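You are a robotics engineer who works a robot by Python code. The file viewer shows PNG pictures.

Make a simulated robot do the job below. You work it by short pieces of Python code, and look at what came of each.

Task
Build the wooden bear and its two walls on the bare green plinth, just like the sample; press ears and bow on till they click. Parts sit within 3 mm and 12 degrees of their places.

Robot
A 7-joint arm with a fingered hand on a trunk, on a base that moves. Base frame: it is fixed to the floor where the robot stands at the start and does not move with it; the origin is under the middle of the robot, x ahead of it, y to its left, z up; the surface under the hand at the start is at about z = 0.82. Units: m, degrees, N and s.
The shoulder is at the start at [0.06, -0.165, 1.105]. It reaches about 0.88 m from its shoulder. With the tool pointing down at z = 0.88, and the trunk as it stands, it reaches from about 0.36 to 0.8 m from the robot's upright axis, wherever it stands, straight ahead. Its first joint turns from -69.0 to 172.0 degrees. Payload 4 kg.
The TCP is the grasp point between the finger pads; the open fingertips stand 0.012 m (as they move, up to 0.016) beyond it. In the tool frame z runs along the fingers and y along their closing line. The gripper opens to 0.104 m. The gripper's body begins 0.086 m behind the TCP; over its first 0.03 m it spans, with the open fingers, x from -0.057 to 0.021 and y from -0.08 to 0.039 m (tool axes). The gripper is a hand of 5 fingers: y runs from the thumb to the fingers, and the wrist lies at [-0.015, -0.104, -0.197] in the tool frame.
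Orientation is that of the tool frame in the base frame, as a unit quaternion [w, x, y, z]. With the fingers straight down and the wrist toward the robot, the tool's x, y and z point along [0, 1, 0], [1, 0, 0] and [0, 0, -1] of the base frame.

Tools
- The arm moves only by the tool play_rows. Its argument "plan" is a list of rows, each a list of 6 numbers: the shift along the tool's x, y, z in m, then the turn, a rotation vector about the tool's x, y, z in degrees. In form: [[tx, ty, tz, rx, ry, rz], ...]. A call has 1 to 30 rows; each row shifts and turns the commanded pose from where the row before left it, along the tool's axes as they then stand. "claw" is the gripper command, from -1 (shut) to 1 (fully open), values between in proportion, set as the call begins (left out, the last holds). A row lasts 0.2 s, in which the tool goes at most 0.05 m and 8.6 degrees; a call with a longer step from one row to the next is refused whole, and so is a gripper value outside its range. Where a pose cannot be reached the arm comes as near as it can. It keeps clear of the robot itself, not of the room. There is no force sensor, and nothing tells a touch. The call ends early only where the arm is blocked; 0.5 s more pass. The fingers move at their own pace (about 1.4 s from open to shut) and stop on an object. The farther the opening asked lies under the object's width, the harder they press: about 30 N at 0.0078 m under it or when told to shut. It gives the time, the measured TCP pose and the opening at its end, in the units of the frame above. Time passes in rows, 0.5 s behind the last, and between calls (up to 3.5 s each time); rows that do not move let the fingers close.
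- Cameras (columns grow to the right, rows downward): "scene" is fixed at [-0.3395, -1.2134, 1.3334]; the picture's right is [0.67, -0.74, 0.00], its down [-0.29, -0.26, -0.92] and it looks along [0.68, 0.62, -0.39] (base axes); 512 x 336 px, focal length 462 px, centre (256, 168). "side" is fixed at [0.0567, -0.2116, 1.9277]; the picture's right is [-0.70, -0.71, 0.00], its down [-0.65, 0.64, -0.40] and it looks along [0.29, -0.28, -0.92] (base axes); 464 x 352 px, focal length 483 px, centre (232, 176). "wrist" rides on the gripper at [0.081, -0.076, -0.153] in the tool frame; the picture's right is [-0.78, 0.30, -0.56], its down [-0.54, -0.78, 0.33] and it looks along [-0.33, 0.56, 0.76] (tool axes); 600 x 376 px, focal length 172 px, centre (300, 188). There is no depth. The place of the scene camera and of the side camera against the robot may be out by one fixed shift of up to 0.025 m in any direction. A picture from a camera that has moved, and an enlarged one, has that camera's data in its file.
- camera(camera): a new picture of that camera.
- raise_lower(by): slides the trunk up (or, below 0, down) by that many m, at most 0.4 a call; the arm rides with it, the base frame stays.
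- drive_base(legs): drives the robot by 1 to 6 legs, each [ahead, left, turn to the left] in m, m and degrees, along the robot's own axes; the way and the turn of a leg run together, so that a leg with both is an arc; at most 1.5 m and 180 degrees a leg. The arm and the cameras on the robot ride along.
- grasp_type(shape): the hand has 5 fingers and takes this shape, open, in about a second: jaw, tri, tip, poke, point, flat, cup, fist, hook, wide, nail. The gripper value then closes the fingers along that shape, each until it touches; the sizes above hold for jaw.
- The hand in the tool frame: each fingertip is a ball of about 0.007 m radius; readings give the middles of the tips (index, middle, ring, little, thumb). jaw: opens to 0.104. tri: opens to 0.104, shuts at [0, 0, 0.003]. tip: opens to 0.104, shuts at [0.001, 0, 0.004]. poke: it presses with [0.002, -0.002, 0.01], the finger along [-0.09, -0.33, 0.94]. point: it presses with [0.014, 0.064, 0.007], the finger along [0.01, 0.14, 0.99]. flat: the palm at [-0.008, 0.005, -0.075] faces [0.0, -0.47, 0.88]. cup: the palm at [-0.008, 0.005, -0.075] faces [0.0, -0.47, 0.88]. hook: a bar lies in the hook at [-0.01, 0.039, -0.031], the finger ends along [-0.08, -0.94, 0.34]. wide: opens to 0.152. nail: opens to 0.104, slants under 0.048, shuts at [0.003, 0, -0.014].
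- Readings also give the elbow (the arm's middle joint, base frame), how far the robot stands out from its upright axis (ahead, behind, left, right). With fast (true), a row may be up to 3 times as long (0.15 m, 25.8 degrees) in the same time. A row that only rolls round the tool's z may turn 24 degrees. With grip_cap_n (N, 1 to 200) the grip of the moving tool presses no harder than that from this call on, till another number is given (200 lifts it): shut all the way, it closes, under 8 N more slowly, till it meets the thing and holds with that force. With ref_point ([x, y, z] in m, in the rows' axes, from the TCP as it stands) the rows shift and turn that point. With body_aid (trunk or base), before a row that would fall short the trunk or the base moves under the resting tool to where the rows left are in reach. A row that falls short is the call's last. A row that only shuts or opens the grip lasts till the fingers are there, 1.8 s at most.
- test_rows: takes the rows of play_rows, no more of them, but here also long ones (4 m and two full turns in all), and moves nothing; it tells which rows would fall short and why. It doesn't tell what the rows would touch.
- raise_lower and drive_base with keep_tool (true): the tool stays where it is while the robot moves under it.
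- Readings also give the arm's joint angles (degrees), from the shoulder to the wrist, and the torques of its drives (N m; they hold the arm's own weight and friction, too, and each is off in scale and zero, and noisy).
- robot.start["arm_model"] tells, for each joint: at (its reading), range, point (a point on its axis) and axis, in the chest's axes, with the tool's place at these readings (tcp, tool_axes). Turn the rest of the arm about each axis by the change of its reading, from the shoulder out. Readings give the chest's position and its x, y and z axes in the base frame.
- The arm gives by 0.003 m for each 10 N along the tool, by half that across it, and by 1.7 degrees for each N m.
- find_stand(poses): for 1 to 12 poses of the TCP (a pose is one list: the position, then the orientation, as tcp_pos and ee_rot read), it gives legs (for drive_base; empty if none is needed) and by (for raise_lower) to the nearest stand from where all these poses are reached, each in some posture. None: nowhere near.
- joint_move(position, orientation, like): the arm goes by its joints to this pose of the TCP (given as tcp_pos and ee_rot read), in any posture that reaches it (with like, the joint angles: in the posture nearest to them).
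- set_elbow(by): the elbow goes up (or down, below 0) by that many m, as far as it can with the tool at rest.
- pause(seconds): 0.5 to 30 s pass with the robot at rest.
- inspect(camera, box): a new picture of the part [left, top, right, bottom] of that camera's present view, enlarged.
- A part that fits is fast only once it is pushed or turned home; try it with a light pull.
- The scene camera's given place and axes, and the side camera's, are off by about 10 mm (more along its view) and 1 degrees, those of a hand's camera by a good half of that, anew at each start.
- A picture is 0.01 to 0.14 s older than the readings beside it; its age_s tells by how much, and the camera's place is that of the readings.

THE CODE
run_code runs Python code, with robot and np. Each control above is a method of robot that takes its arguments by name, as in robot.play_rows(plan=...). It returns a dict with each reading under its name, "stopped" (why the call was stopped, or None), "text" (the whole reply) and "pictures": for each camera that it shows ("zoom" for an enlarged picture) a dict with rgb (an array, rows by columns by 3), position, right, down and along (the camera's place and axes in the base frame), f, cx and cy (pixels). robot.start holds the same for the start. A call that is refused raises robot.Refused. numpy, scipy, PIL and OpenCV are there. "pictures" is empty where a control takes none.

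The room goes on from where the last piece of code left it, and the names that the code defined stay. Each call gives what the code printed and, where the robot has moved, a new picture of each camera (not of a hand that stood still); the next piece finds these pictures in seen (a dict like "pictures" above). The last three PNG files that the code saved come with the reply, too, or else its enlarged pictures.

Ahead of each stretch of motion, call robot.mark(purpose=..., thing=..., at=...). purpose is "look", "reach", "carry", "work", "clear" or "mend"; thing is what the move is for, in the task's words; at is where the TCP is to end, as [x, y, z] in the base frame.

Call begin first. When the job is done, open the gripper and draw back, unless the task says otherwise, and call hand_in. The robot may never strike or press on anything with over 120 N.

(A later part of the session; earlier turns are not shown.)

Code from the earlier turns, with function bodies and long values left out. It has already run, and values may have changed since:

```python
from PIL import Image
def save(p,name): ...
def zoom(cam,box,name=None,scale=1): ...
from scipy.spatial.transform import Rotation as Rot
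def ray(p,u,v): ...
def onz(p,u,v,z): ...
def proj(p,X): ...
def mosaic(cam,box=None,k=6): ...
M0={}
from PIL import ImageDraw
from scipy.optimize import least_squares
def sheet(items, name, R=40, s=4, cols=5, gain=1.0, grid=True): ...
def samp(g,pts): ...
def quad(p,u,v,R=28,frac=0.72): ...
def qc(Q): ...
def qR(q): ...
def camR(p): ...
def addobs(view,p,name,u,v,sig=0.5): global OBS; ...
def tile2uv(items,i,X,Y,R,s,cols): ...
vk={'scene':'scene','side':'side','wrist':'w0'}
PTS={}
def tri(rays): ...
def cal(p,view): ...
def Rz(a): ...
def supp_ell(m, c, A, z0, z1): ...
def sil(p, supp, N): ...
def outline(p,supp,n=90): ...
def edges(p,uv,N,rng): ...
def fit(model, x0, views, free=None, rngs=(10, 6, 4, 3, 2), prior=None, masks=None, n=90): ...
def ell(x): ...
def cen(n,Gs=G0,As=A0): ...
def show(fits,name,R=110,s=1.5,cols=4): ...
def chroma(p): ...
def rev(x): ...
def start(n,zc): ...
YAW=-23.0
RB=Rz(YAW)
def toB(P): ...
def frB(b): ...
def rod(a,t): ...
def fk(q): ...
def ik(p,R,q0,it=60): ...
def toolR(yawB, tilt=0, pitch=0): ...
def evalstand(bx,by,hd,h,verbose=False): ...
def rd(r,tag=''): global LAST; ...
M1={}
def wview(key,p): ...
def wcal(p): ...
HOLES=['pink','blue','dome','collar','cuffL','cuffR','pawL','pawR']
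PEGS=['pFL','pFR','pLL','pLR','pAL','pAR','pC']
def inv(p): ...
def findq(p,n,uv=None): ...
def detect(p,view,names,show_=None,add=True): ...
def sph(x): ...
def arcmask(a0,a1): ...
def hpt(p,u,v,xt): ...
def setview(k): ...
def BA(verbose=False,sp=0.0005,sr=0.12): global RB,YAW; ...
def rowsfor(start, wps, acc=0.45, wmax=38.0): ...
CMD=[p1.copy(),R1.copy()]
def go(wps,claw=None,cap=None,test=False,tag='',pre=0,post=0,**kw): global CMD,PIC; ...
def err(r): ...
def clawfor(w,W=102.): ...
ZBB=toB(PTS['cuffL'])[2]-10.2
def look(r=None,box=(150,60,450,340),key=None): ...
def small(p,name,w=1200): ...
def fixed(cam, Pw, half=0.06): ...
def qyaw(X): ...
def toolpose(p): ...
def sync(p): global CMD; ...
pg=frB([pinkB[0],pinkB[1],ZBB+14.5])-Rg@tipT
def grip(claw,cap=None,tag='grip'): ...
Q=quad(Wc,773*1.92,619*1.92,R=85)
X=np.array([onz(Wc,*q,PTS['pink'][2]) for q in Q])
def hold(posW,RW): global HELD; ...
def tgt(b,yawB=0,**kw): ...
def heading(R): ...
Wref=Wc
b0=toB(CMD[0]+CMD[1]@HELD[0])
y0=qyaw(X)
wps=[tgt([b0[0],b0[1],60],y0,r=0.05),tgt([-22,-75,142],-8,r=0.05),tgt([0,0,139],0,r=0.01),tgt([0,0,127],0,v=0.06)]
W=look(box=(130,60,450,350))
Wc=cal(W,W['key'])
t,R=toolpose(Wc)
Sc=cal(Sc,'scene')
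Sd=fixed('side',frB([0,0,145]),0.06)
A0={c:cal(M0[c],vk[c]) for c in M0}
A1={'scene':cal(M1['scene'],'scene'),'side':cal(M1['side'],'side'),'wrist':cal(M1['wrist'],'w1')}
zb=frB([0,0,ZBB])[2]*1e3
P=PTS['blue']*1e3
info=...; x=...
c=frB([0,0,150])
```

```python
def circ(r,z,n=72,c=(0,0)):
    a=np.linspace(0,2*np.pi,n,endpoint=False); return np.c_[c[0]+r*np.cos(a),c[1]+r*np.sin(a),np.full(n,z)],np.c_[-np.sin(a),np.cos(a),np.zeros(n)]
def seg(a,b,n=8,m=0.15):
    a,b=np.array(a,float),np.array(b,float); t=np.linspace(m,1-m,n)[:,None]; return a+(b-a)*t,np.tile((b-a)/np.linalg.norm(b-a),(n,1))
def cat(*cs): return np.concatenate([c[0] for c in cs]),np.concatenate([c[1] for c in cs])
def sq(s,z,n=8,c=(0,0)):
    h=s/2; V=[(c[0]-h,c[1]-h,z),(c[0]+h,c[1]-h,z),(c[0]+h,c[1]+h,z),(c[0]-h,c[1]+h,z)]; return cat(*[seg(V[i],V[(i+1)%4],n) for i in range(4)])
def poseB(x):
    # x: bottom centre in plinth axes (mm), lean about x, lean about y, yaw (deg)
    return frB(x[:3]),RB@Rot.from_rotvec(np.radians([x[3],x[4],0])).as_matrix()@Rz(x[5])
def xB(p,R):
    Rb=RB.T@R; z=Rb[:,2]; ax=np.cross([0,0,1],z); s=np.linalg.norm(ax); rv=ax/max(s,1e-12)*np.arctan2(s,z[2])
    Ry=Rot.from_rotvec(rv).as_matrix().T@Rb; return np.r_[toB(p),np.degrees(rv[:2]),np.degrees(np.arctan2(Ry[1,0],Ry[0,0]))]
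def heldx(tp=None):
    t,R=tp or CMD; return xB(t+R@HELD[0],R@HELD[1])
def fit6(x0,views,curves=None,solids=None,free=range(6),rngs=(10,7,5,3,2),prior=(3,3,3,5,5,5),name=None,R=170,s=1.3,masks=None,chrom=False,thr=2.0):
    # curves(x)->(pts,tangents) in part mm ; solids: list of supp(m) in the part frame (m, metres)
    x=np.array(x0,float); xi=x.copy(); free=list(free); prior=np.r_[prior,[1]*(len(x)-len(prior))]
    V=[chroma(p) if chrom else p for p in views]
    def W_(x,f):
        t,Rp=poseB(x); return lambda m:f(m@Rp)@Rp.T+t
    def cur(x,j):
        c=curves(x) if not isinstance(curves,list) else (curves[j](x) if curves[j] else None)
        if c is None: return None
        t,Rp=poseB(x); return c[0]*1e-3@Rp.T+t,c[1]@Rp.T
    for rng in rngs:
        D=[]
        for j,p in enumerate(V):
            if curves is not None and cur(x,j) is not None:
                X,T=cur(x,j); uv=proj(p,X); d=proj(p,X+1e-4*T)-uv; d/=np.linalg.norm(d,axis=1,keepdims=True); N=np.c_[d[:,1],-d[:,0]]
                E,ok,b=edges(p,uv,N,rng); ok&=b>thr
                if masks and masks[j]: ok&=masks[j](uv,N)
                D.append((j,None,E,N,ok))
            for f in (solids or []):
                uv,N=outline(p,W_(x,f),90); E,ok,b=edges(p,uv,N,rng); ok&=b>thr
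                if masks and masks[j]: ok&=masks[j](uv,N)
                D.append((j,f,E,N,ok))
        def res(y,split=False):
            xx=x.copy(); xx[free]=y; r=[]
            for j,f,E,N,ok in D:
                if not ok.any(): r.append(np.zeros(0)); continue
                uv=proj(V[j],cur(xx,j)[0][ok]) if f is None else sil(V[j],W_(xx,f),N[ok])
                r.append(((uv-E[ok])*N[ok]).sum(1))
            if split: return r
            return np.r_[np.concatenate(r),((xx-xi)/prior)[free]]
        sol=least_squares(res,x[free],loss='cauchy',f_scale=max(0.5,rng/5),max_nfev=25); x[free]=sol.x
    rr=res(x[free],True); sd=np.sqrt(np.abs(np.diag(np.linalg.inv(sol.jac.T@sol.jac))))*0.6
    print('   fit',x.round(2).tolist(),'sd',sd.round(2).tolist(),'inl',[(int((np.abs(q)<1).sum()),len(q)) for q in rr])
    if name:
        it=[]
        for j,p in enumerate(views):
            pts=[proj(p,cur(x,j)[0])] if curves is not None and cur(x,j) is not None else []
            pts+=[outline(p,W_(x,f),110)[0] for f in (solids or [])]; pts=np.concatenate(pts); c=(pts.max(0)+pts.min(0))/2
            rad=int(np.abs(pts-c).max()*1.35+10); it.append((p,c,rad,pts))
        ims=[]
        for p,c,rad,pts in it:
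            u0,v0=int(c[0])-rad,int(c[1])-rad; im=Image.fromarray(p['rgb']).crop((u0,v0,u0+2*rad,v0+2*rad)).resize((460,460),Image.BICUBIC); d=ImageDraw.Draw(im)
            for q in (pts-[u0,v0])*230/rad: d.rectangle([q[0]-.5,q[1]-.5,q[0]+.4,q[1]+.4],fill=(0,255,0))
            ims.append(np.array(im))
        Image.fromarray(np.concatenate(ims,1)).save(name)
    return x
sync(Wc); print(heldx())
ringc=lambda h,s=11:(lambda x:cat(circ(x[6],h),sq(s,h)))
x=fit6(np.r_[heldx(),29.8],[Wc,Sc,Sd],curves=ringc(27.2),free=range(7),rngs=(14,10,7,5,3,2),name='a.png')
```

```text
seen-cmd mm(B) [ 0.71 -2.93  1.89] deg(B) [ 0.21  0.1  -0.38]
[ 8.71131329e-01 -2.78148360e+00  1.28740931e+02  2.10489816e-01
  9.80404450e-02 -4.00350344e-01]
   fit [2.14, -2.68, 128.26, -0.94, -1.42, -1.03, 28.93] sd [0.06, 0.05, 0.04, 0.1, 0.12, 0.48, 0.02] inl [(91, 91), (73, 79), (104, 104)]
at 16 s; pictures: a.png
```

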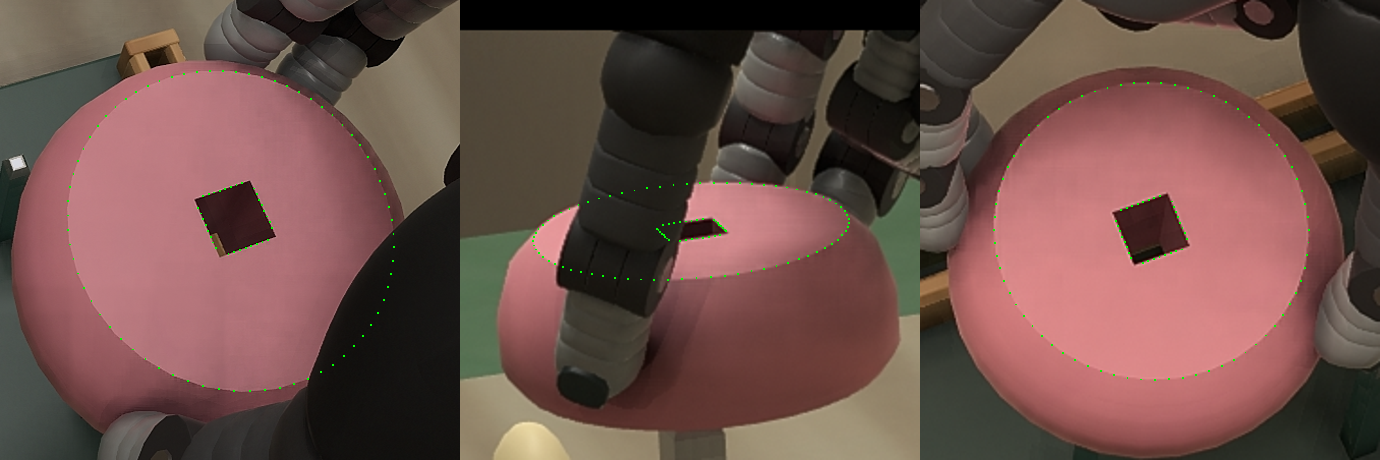

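```python
hold(*poseB(x)); print('held in tool',HELD[0]*1e3)
robot.mark(purpose='carry',thing='pink ring of the body',at=tgt([0,0,0])['p'].tolist())
r=go([tgt([0,0,125],v=0.02,r=0.002),tgt([0,0,114],v=0.02,r=0.002),tgt([0,0,85],v=0.05)],tag='thread pink')
def pnp(p,names,show_=None,extra=None):
    # pose of the hand camera from known points; the reading is the prior
    o=detect(p,p['key'],names,show_,add=False)
    if extra: o.update(extra)
    R0_,p0_=camR(p),p['position'].copy()
    def mk(e):
        R=R0_@Rot.from_rotvec(e[:3]).as_matrix(); q=dict(p); q.update(position=p0_+e[3:],right=R[:,0],down=R[:,1],along=R[:,2]); return q
    def res(e):
        q=mk(e); return np.r_[np.concatenate([(proj(q,PTS[n])-uv)/0.4 for n,uv in o.items()]+[[]]),e[:3]/np.radians(.08),e[3:]/0.0006]
    s=least_squares(res,np.zeros(6),loss='soft_l1',f_scale=2,x_scale=[1e-3]*6)
    print('   pnp',list(o),'shift',(s.x[3:]*1e3).round(2),np.degrees(s.x[:3]).round(2),'res px',np.abs(s.fun[:-6]*.4).max().round(2) if o else None)
    return mk(s.x)
W=look(box=(130,60,450,350)); Wc=pnp(W,HOLES+PEGS[:6]); sync(Wc); print(heldx().round(2))
c=frB(heldx()[:3]+[0,0,15]); Sc=fixed('scene',c,0.055); Sd=fixed('side',c,0.055)
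x=fit6(np.r_[heldx(),28.93],[Wc,Sc,Sd],curves=ringc(27.2),name='a.png'); small(Wc,'b.png')
```

```text
held in tool [-6.27115582 -0.19359046 18.22240005]
thread pink (8 rows) t 18.1 tcp [0.2558, -0.4953, 0.9612] B [ -0.4   0.8 101.6] q [-0.163, 0.519, 0.833, 0.097] w 0.064 stopped None
   j [-7.3, 38.9, 22.0, 102.7, 76.6, -84.5, -23.9] elbowB [-306. -196.  206.] tq [7.11, 13.2, 5.78, 4.58, 0.74, 0.55, -0.12]
   read-cmd mm(B) [-1.3  1.3 -2.6] deg(B) [-0.24  0.08  0.23]
   pnp ['blue', 'cuffR', 'pFL', 'pFR', 'pLL', 'pLR', 'pAL', 'pAR'] shift [ 0.4  -0.11  0.5 ] [ 0.03 -0.01  0.03] res px 0.66
   seen-cmd mm(B) [-0.18  1.2  -2.6 ] deg(B) [-0.14  0.11  0.35]
[-0.22  1.15 82.4  -0.14  0.11  0.35]
   fit [0.28, 0.37, 82.09, -0.13, -0.06, 1.07, 28.93] sd [0.05, 0.04, 0.04, 0.09, 0.09, 0.63] inl [(77, 83), (64, 75), (97, 103)]
at 18 s; pictures: scene, wrist, side, a.png, b.png
```

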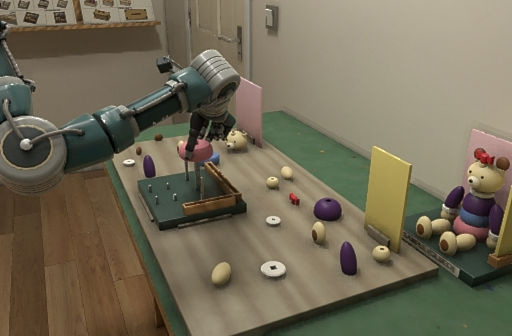

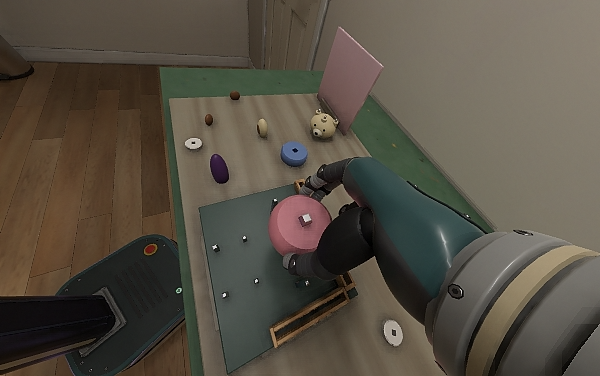

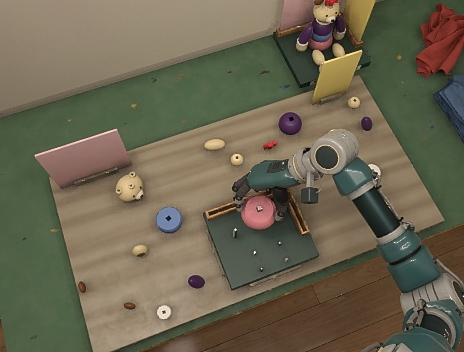

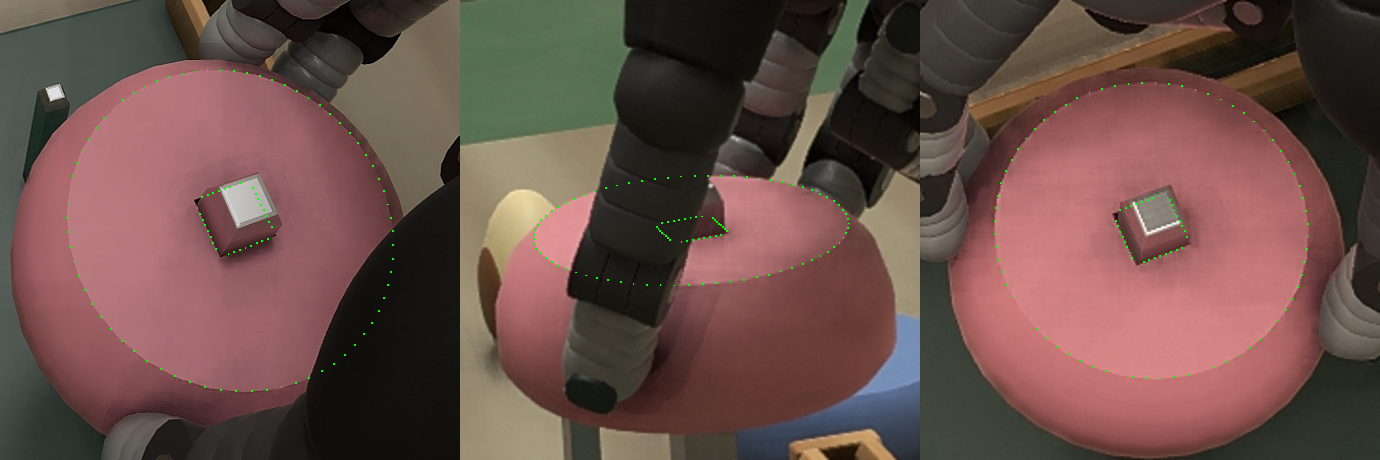

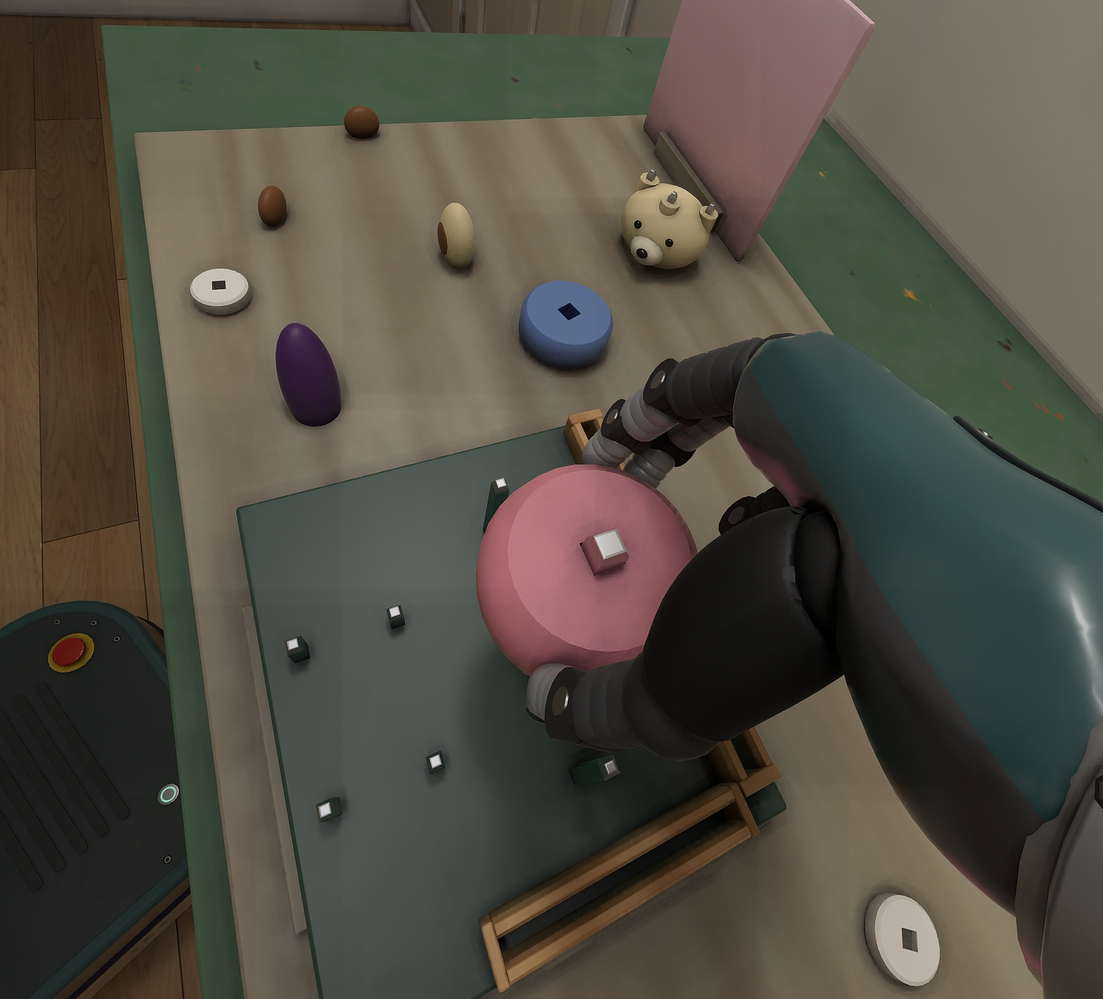

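```python
hold(*poseB(np.r_[x[:5],0.3])); T_=tgt([0,-0.2,1.0]); print('peg top in tool',(T_['R'].T@(PTS['pC']-T_['p'])*1e3).round(1))
r=go([tgt([0,-0.2,15],v=0.08,r=0.003),tgt([0,-0.2,1.0],v=0.03)],tag='seat pink',post=1)
print((np.array(LAST['fingertips'])*1e3).round(1).tolist())
W=look(box=(130,60,450,350)); Wc=pnp(W,HOLES+PEGS); sync(Wc); print(heldx().round(2))
c=frB(heldx()[:3]+[0,0,35]); Sc=fixed('scene',c,0.09); Sd=fixed('side',c,0.055)
x=fit6(np.r_[heldx(),28.93],[Wc,Sc,Sd],curves=lambda x:circ(28.93,27.2),free=range(5),name='a.png'); small(Wc,'b.png'); small(Sc,'c.png')
```

```text
peg top in tool [ 37.2  -1.  -90.8]
seat pink (9 rows) t 20.0 tcp [0.2555, -0.4963, 0.8817] B [-0.3 -0.2 22.1] q [-0.164, 0.522, 0.831, 0.099] w 0.064 stopped None
   j [-8.0, 34.6, 18.0, 93.4, 73.6, -77.6, -33.4] elbowB [-321. -179.  191.] tq [6.99, 11.92, 5.81, 5.02, 0.79, 0.43, -0.13]
   read-cmd mm(B) [-0.7 -0.3  1.6] deg(B) [-0.04  0.03 -0.24]
[[9.3, 38.2, 3.5], [-7.9, 39.0, 4.2], [-25.7, -3.6, -64.7], [-37.2, -5.3, -70.9], [-0.5, -40.9, 3.0]]
   pnp ['blue', 'pLL', 'pLR', 'pAL', 'pC'] shift [ 0.5  -0.05  0.19] [-0.04  0.02 -0.01] res px 0.21
   seen-cmd mm(B) [0.21 0.4  1.37] deg(B) [-0.06  0.03 -0.21]
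[ 0.2   0.18  2.38 -0.06  0.03 -0.21]
   fit [-0.49, 0.16, 3.13, -0.61, 0.19, -0.21, 28.93] sd [0.1, 0.1, 0.07, 0.18, 0.18] inl [(47, 51), (50, 57), (67, 70)]
at 20 s; pictures: scene, wrist, side, a.png, b.png, c.png
```

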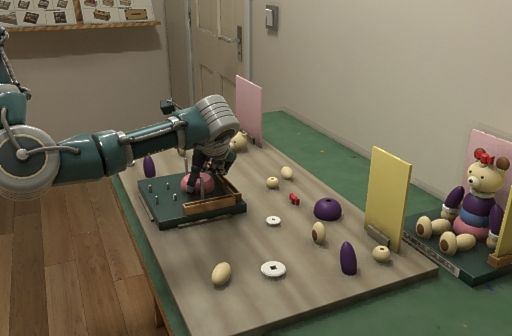

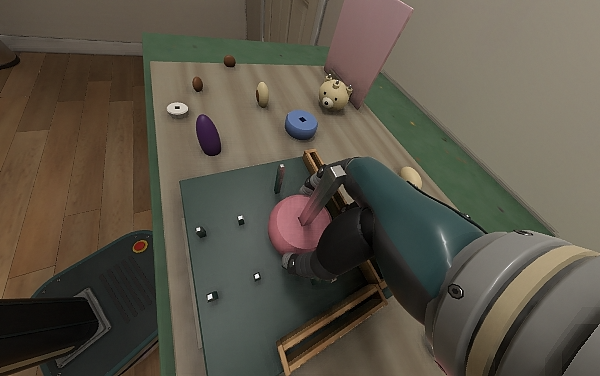

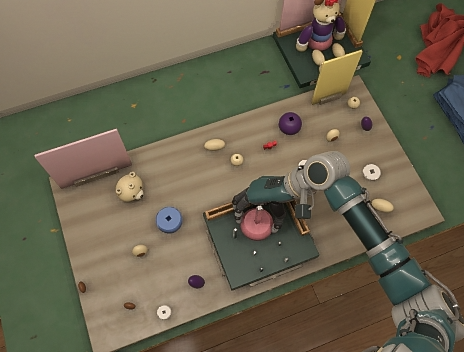

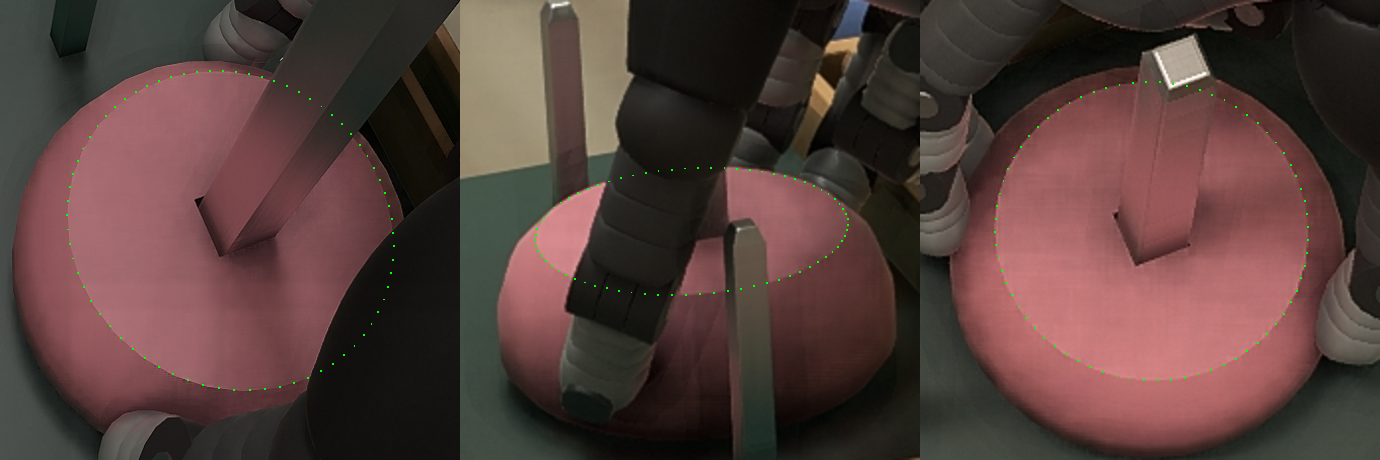

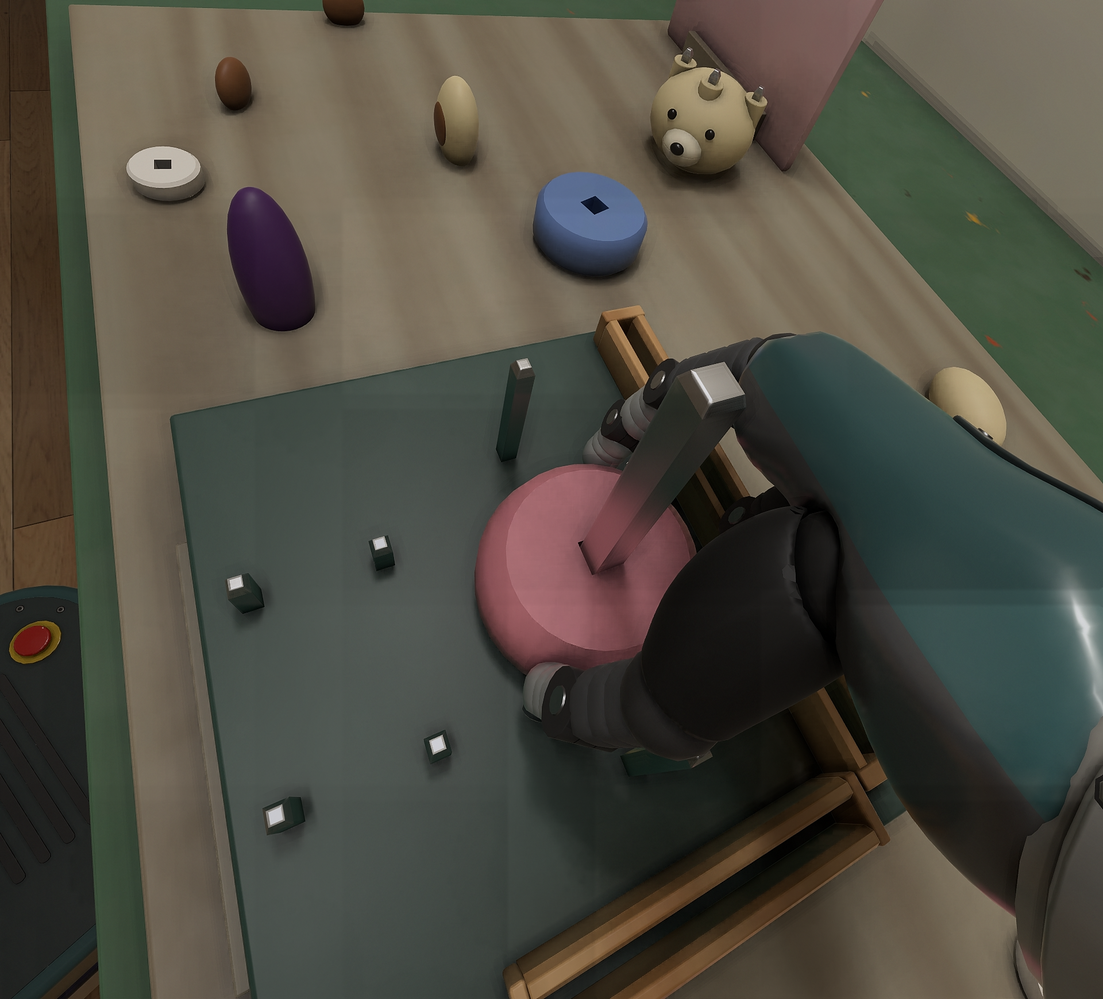

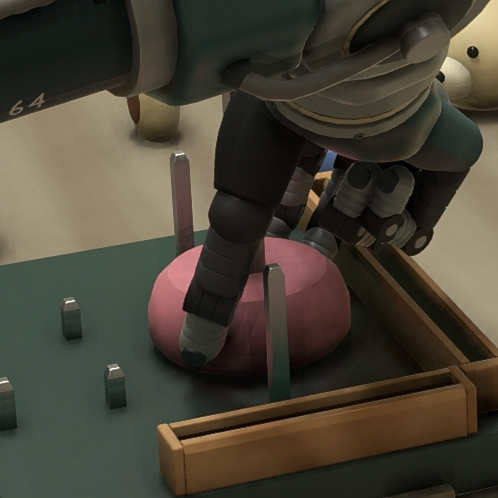

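```python
r=go([dict(p=CMD[0]+[0,0,-0.0028],v=0.03)],tag='down')
robot.mark(purpose='clear',thing='pink ring of the body',at=(CMD[0]+[0,0,0.12]).tolist())
r=grip(clawfor(76),tag='open')
blueB=toB(PTS['blue'])
def gpose(b,zc,psi,tilt=0,pitch=0,tip=(-0.0003,-0.0007,0.0037)):
    R=toolR(psi,tilt,pitch); return frB([b[0],b[1],zc])-R@np.array(tip),R
pg,Rg=gpose(blueB,ZBB+12.4,48.6,20)
robot.mark(purpose='reach',thing='blue ring of the body',at=pg.tolist())
r=go([dict(p=CMD[0]+[0,0,0.128],r=0.018),dict(p=(CMD[0]+pg)/2*[1,1,0]+[0,0,CMD[0][2]+0.128],r=0.05),dict(p=pg+[0,0,0.075],R=Rg,r=0.03),dict(p=pg+[0,0,0.033],v=0.1)],tag='hover blue',post=1)
W=look(box=(60,60,450,350)); Wc=pnp(W,HOLES+PEGS,'b.png'); sync(Wc); small(Wc,'a.png')
Sc=fixed('scene',frB([0,0,15]),0.055); Sd=fixed('side',frB([0,0,15]),0.055)
x=fit6([0,0,0,0,0,0],[Sc,Sd],curves=lambda x:circ(28.93,27.2),free=range(5),name='c.png')
```

```text
down (1 rows) t 20.5 tcp [0.257, -0.4958, 0.8804] B [ 0.9  0.8 20.8] q [-0.163, 0.522, 0.831, 0.099] w 0.064 stopped None
   j [-7.8, 34.5, 17.8, 93.0, 73.5, -77.4, -33.7] elbowB [-320. -179.  190.] tq [6.82, 11.4, 4.8, 4.76, 0.59, 0.58, -0.14]
   read-cmd mm(B) [0.2 0.3 1.7] deg(B) [ 0.   -0.11 -0.04]
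open t 22.0 tcp [0.2569, -0.4959, 0.8797] B [ 0.9  0.7 20.1] q [-0.163, 0.52, 0.832, 0.101] w 0.0784 stopped None
   j [-7.9, 34.4, 17.8, 93.0, 73.7, -77.3, -34.1] elbowB [-321. -177.  190.] tq [7.03, 12.61, 5.59, 4.57, 0.54, 0.65, -0.13]
   read-cmd mm(B) [0.2 0.2 1. ] deg(B) [ 0.26 -0.17  0.17]
   tips [[8.7, 45.1, 4.1], [-7.8, 46.7, 4.2], [-24.8, -7.0, -55.6], [-37.6, -7.5, -63.3], [0.1, -47.3, 2.2]]
hover blue (13 rows) t 24.9 tcp [0.4082, -0.3636, 0.8879] B [ 88.6 181.5  28.3] q [-0.147, 0.523, 0.834, 0.093] w 0.0772 stopped None
   j [18.8, 26.4, -7.0, 81.7, 58.6, -70.3, -19.7] elbowB [-213.  -80.  183.] tq [13.1, 7.99, 4.88, 5.29, 0.56, 0.62, -0.17]
   read-cmd mm(B) [ 0.5 -0.2 -0.2] deg(B) [ 0.09 -0.02  0.16]
   pnp ['blue'] shift [ 0.66 -0.69  0.2 ] [ 0.    0.06 -0.01] res px 0.08
   seen-cmd mm(B) [ 0.86 -0.52  0.54] deg(B) [ 0.06 -0.08  0.19]
   fit [0.27, 0.55, 1.61, 0.12, -0.0, 0.0] sd [0.07, 0.08, 0.05, 0.11, 0.12] inl [(61, 64), (48, 49)]
at 25 s; pictures: scene, wrist, side, b.png, a.png, c.png
```

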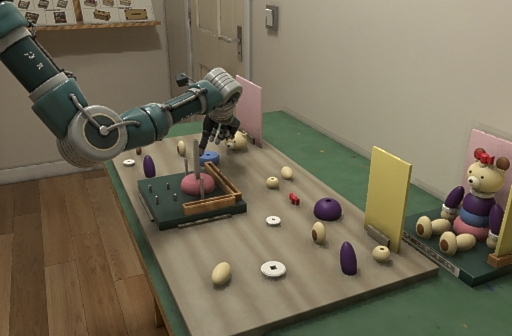

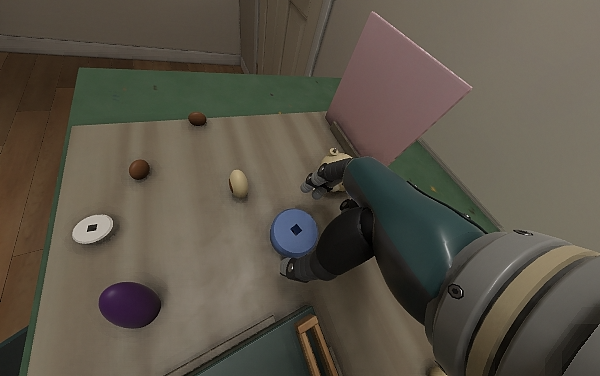

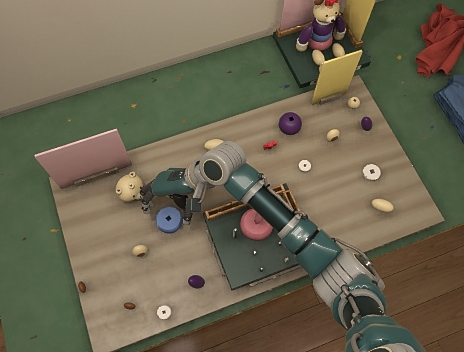

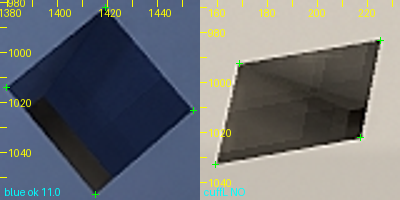

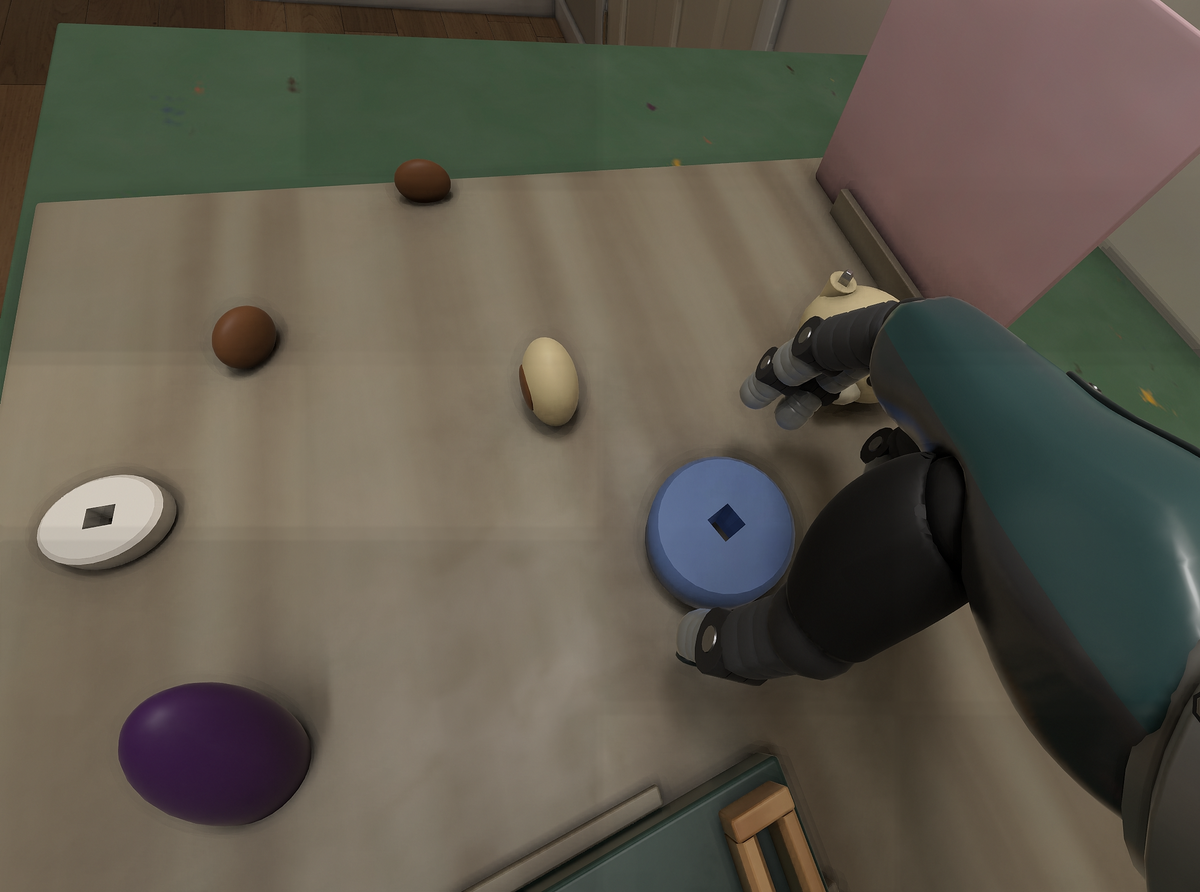

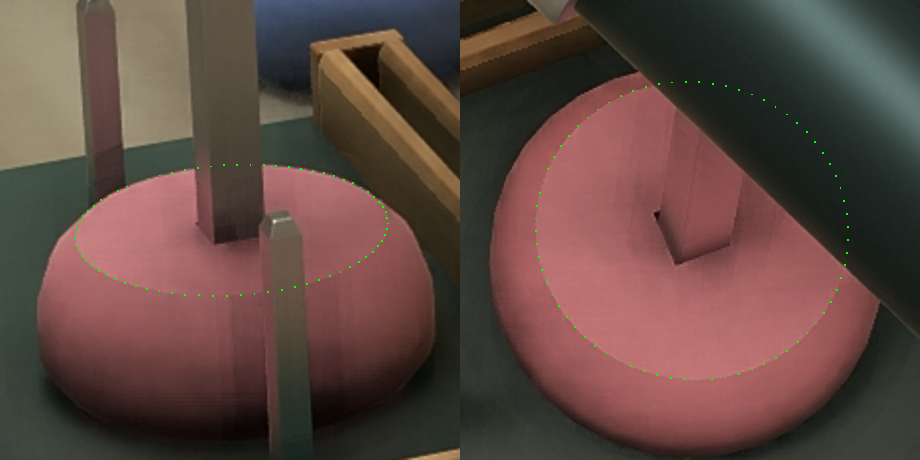

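```python
Sc=fixed('scene',frB([-40,0,150]),0.17)
def armpts(r=None):
    r=r or LAST; q=np.radians(r['joint angles']); tp,tR,P,A=fk(q); Rc=np.array(r['chest axes']).T; c=np.array(r['chest position'])
    return P@Rc.T+c,A@Rc.T
P,A=armpts(); print(toB(P).round(0))
im=Image.fromarray(Sc['rgb']); d=ImageDraw.Draw(im)
wr=CMD[0]+CMD[1]@np.array([-.015,-.104,-.197]); print('wrist',toB(wr))
for t in np.linspace(0,1,11):
    u,v=proj(Sc,P[3]*(1-t)+wr*t); d.ellipse([u-3,v-3,u+3,v+3],fill=(255,0,0))
for z in range(119,200,10):
    u,v=proj(Sc,frB([0,0,z])); d.line([u-8,v,u+8,v],fill=(0,255,0))
im.save('a.png')
# plinth height from the peg feet
w3=cal(Wref,Wref['key'])
it=[]
for n,s in[('pAR',6),('pLR',6),('pFR',6),('pC',10)]:
    b=toB(PTS[n]); pts=np.concatenate([proj(w3,np.array([frB([b[0]+i*s/2,b[1]+j*s/2,z]) for i,j in[(-1,-1),(1,-1),(-1,1)]])) for z in(0,1.5)])
    it.append((w3,*pts.mean(0),n,pts))
sheet(it,'b.png',R=50,s=3.3,cols=4,gain=2.0)
```

```text
[[-406.   78.  464.]
 [-378.   14.  465.]
 [-334.  -16.  378.]
 [-212.  -77.  182.]
 [-115.  -41.  179.]
 [  79.   53.  209.]
 [  90.   87.  168.]]
wrist [ 81.46815881  49.12346488 208.89228064]
at 25 s; pictures: a.png, b.png
```

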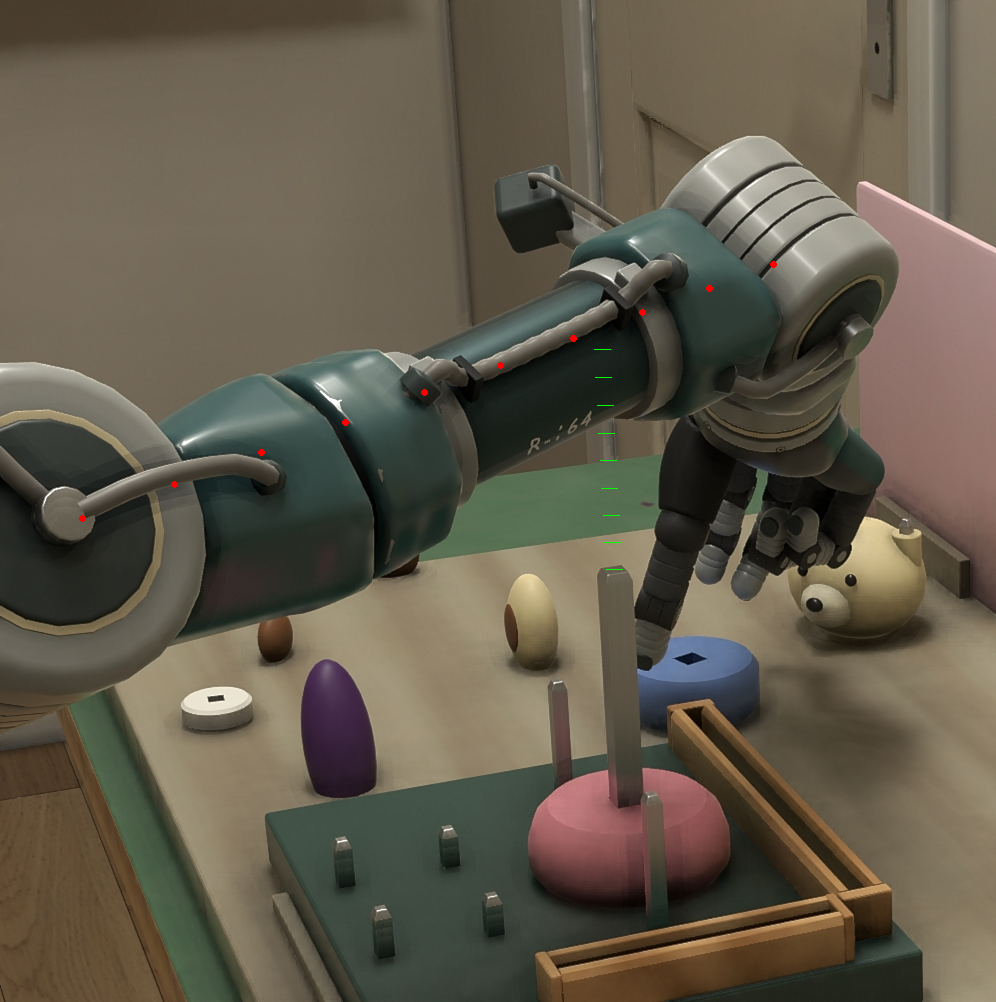

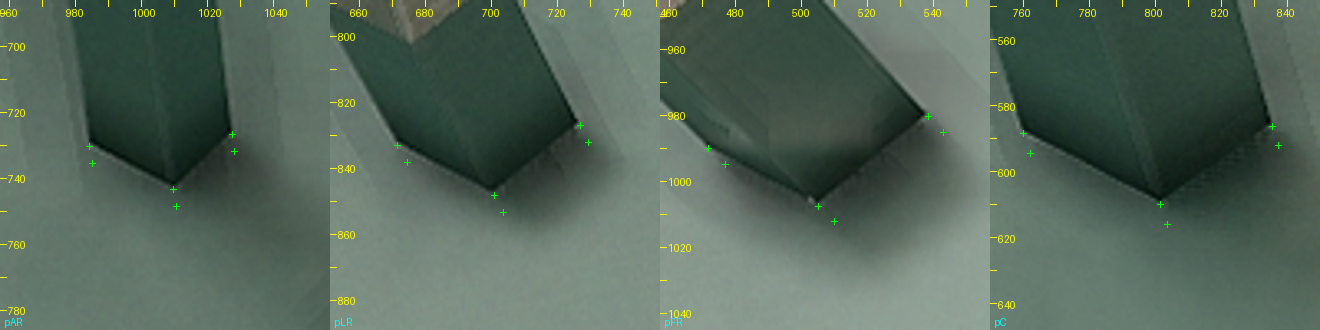

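```python
ZP=1.65
def holefit(p,n,zB,uv=None,R=70):
    u,v=proj(p,frB(np.r_[n[:2],zB])) if uv is None else uv
    Q=quad(p,u,v,R=R); X=np.array([onz(p,*q,frB([0,0,zB])[2]) for q in Q]); L=np.linalg.norm(np.roll(X,-1,0)-X,axis=1)*1e3
    print('   hole',toB(X.mean(0)).round(2),'yaw',round(qyaw(X),2),'sides',L.round(2)); return toB(X.mean(0)),qyaw(X)
b,yw=holefit(Wc,blueB,blueB[2])
pg,Rg=gpose(b,ZBB+12.4,48.6,20)
r=go([dict(p=pg,R=Rg,v=0.07)],tag='round blue')
r=grip(-1,10)
W=look(box=(200,130,400,300)); Wc=W; sync(Wc); small(Wc,'a.png')
b2,yw2=holefit(Wc,b,blueB[2],R=85)
hold(frB([b2[0],b2[1],ZBB]),Rz(YAW+yw2)); print(HELD[0]*1e3)
```

```text
hole [ 86.87 181.87   3.69] yaw 18.63 sides [11.   10.98 10.96 10.96]
round blue (4 rows) t 26.0 tcp [0.4078, -0.3613, 0.8545] B [ 87.3 183.5  -5.1] q [-0.147, 0.523, 0.834, 0.093] w 0.0771 stopped None
   j [18.4, 24.8, -7.7, 76.7, 58.7, -66.5, -23.8] elbowB [-219.  -70.  179.] tq [13.57, 7.24, 4.45, 5.9, 0.44, 0.5, -0.04]
   read-cmd mm(B) [-0.7  1.7 -0.6] deg(B) [ 0.09 -0.02  0.16]
grip t 27.7 tcp [0.4078, -0.3616, 0.8546] B [ 87.4 183.2  -5. ] q [-0.147, 0.523, 0.834, 0.093] w 0.0527 stopped None
   j [18.3, 24.8, -7.7, 76.8, 58.6, -66.5, -23.7] elbowB [-219.  -70.  179.] tq [13.67, 6.93, 4.55, 5.44, 0.5, 0.49, -0.13]
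   read-cmd mm(B) [-0.6  1.5 -0.5] deg(B) [ 0.09 -0.02  0.16]
   tips [[9.0, 32.8, 4.8], [-9.8, 34.0, 3.6], [-25.1, -7.2, -60.2], [-36.0, -7.9, -66.2], [-0.1, -33.3, 2.6]]
   seen-cmd mm(B) [-0.76  2.19 -0.34] deg(B) [ 0.05 -0.11  0.19]
   hole [ 88.1  184.3    3.69] yaw 19.81 sides [10.98 10.96 10.96 10.96]
[-5.67953471  0.76521156 14.58218739]
at 28 s; pictures: scene, wrist, side, a.png
```

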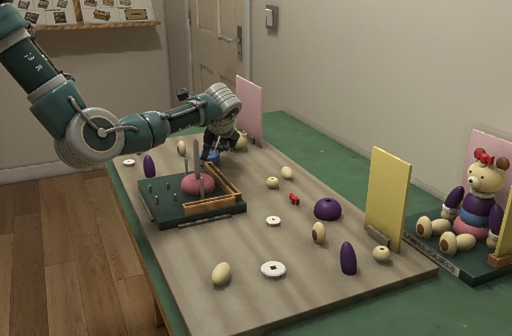

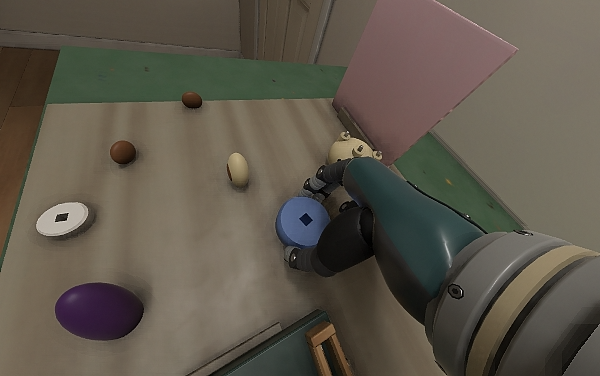

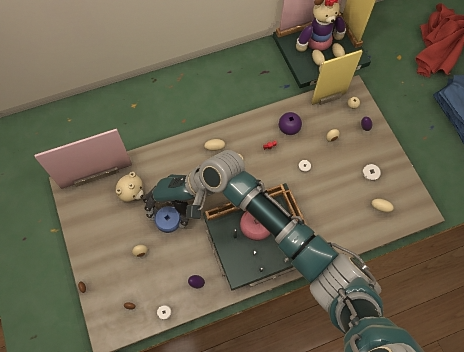

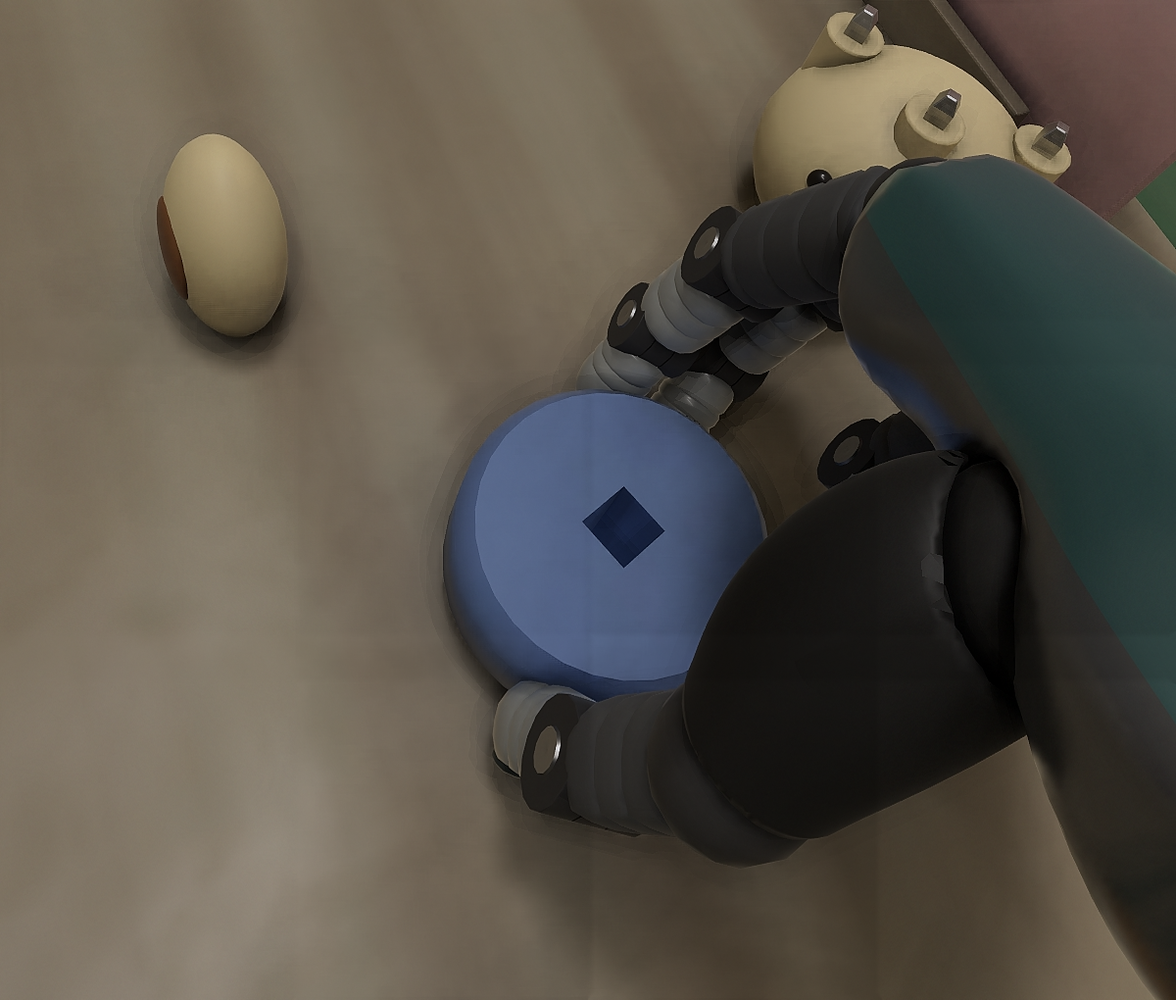

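```python
def carry(bt,zover,zhov,yawt=0,lift=60,tag='carry',test=False,via=None):
    x0=heldx(); b0=x0[:3]; y0=x0[5]; bt=np.array(bt,float); d=bt-b0[:2]; L=np.linalg.norm(d)
    yawt=yawt; mid=bt-d/L*min(75,L*0.45)
    wps=[tgt([b0[0],b0[1],lift],y0,r=0.05)]+(via or [])+[tgt([mid[0],mid[1],zover+3],yawt+(y0-yawt)*0.15,r=0.05),tgt([bt[0],bt[1],zover],yawt,r=0.01),tgt([bt[0],bt[1],zhov],yawt,v=0.06)]
    return go(wps,tag=tag,test=test,post=1)
robot.mark(purpose='carry',thing='blue ring of the body',at=tgt([0,0,28.8])['p'].tolist())
r=carry([0,0],139,125,tag='carry blue')
def measure(zc,half=0.05,names=None,box=(130,60,450,350)):
    global W,Wc,Sc,Sd
    W=look(box=box); Wc=pnp(W,HOLES+PEGS if names is None else names); sync(Wc); x=heldx(); print('   held',x.round(2))
    c=frB(x[:3]+[0,0,zc]); Sc=fixed('scene',c,half); Sd=fixed('side',c,half); return x
HOLES.remove('blue')
x=measure(12)
x=fit6(np.r_[x,27],[Wc,Sc,Sd],curves=ringc(24.2),free=range(7),rngs=(14,10,7,5,3,2),name='a.png')
```

```text
carry blue (11 rows) t 30.1 tcp [0.2522, -0.497, 1.0011] B [ -3.   -2.1 141.5] q [-0.13, 0.661, 0.73, 0.119] w 0.0521 stopped None
   j [-14.1, 35.4, 29.9, 117.6, 65.5, -80.4, -1.3] elbowB [-346. -199.  199.] tq [5.29, 11.79, 5.34, 4.41, 0.3, 0.72, -0.15]
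   read-cmd mm(B) [-2.2 -2.1  0.9] deg(B) [ 0.29  0.16 -0.36]
   pnp ['pawL', 'pFL', 'pFR', 'pLL', 'pLR', 'pAL'] shift [ 0.57 -0.11  0.27] [ 0.03  0.01 -0.02] res px 0.27
   seen-cmd mm(B) [-2.53 -2.03  0.71] deg(B) [ 0.28  0.04 -0.23]
   held [-2.5400e+00 -1.9600e+00  1.2571e+02  2.8000e-01  3.0000e-02 -2.3000e-01]
   fit [-2.52, -2.21, 125.85, 1.74, 0.64, 0.37, 26.95] sd [0.08, 0.05, 0.04, 0.11, 0.18, 0.59, 0.03] inl [(73, 88), (76, 85), (96, 97)]
at 30 s; pictures: scene, wrist, side, a.png
```

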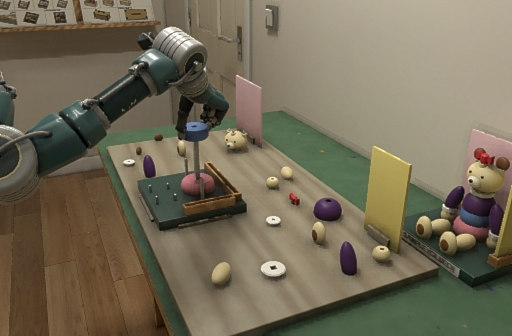

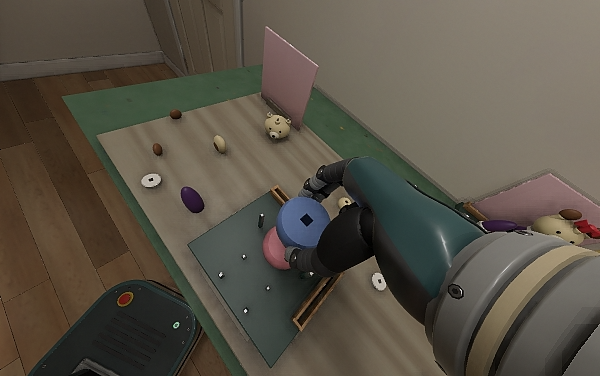

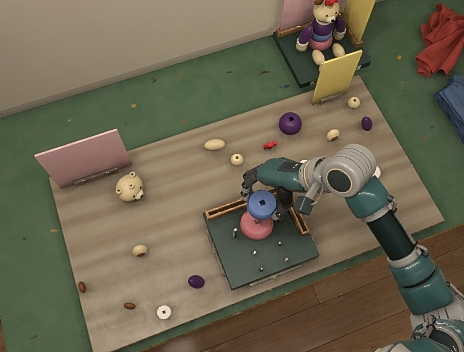

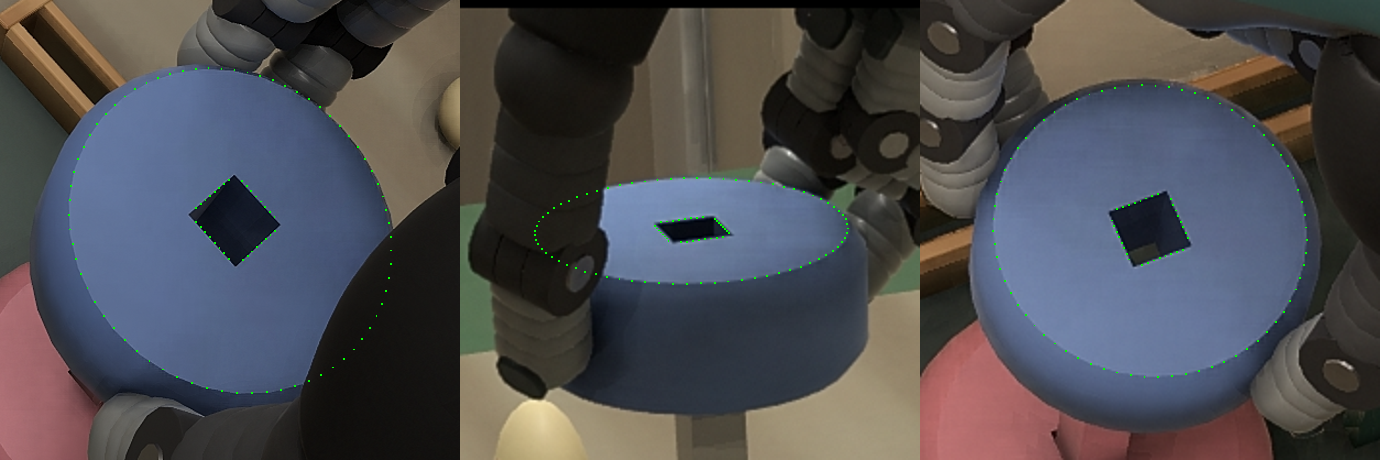

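```python
hold(*poseB(x))
r=go([tgt([0,0,122],v=0.02)],tag='centre blue')
x=measure(12)
x=fit6(np.r_[x,26.95],[Wc,Sc,Sd],curves=ringc(24.2),rngs=(7,5,3,2),name='a.png')
```

```text
centre blue (2 rows) t 30.9 tcp [0.2569, -0.4946, 0.9974] B [  0.4   1.9 137.8] q [-0.119, 0.665, 0.73, 0.104] w 0.0523 stopped None
   j [-13.5, 35.8, 28.1, 118.1, 62.6, -80.0, -0.1] elbowB [-343. -195.  199.] tq [5.97, 12.06, 5.34, 4.72, 0.39, 0.71, -0.1]
   read-cmd mm(B) [1.4 1.3 0.4] deg(B) [-0.33  0.17 -0.03]
   pnp ['pawL', 'pFL', 'pFR', 'pLL', 'pLR', 'pAL'] shift [ 0.25 -0.39  0.04] [-0.02  0.06  0.04] res px 0.35
   seen-cmd mm(B) [ 1.35 -0.06  0.72] deg(B) [-0.33  0.12 -0.07]
   held [ 1.3100e+00 -1.5000e-01  1.2272e+02 -3.3000e-01  1.2000e-01 -7.0000e-02]
   fit [1.5, -0.07, 121.95, -0.28, 0.07, -0.02, 26.95] sd [0.07, 0.05, 0.04, 0.1, 0.14, 0.52] inl [(84, 88), (81, 91), (89, 94)]
at 31 s; pictures: scene, wrist, side, a.png
```

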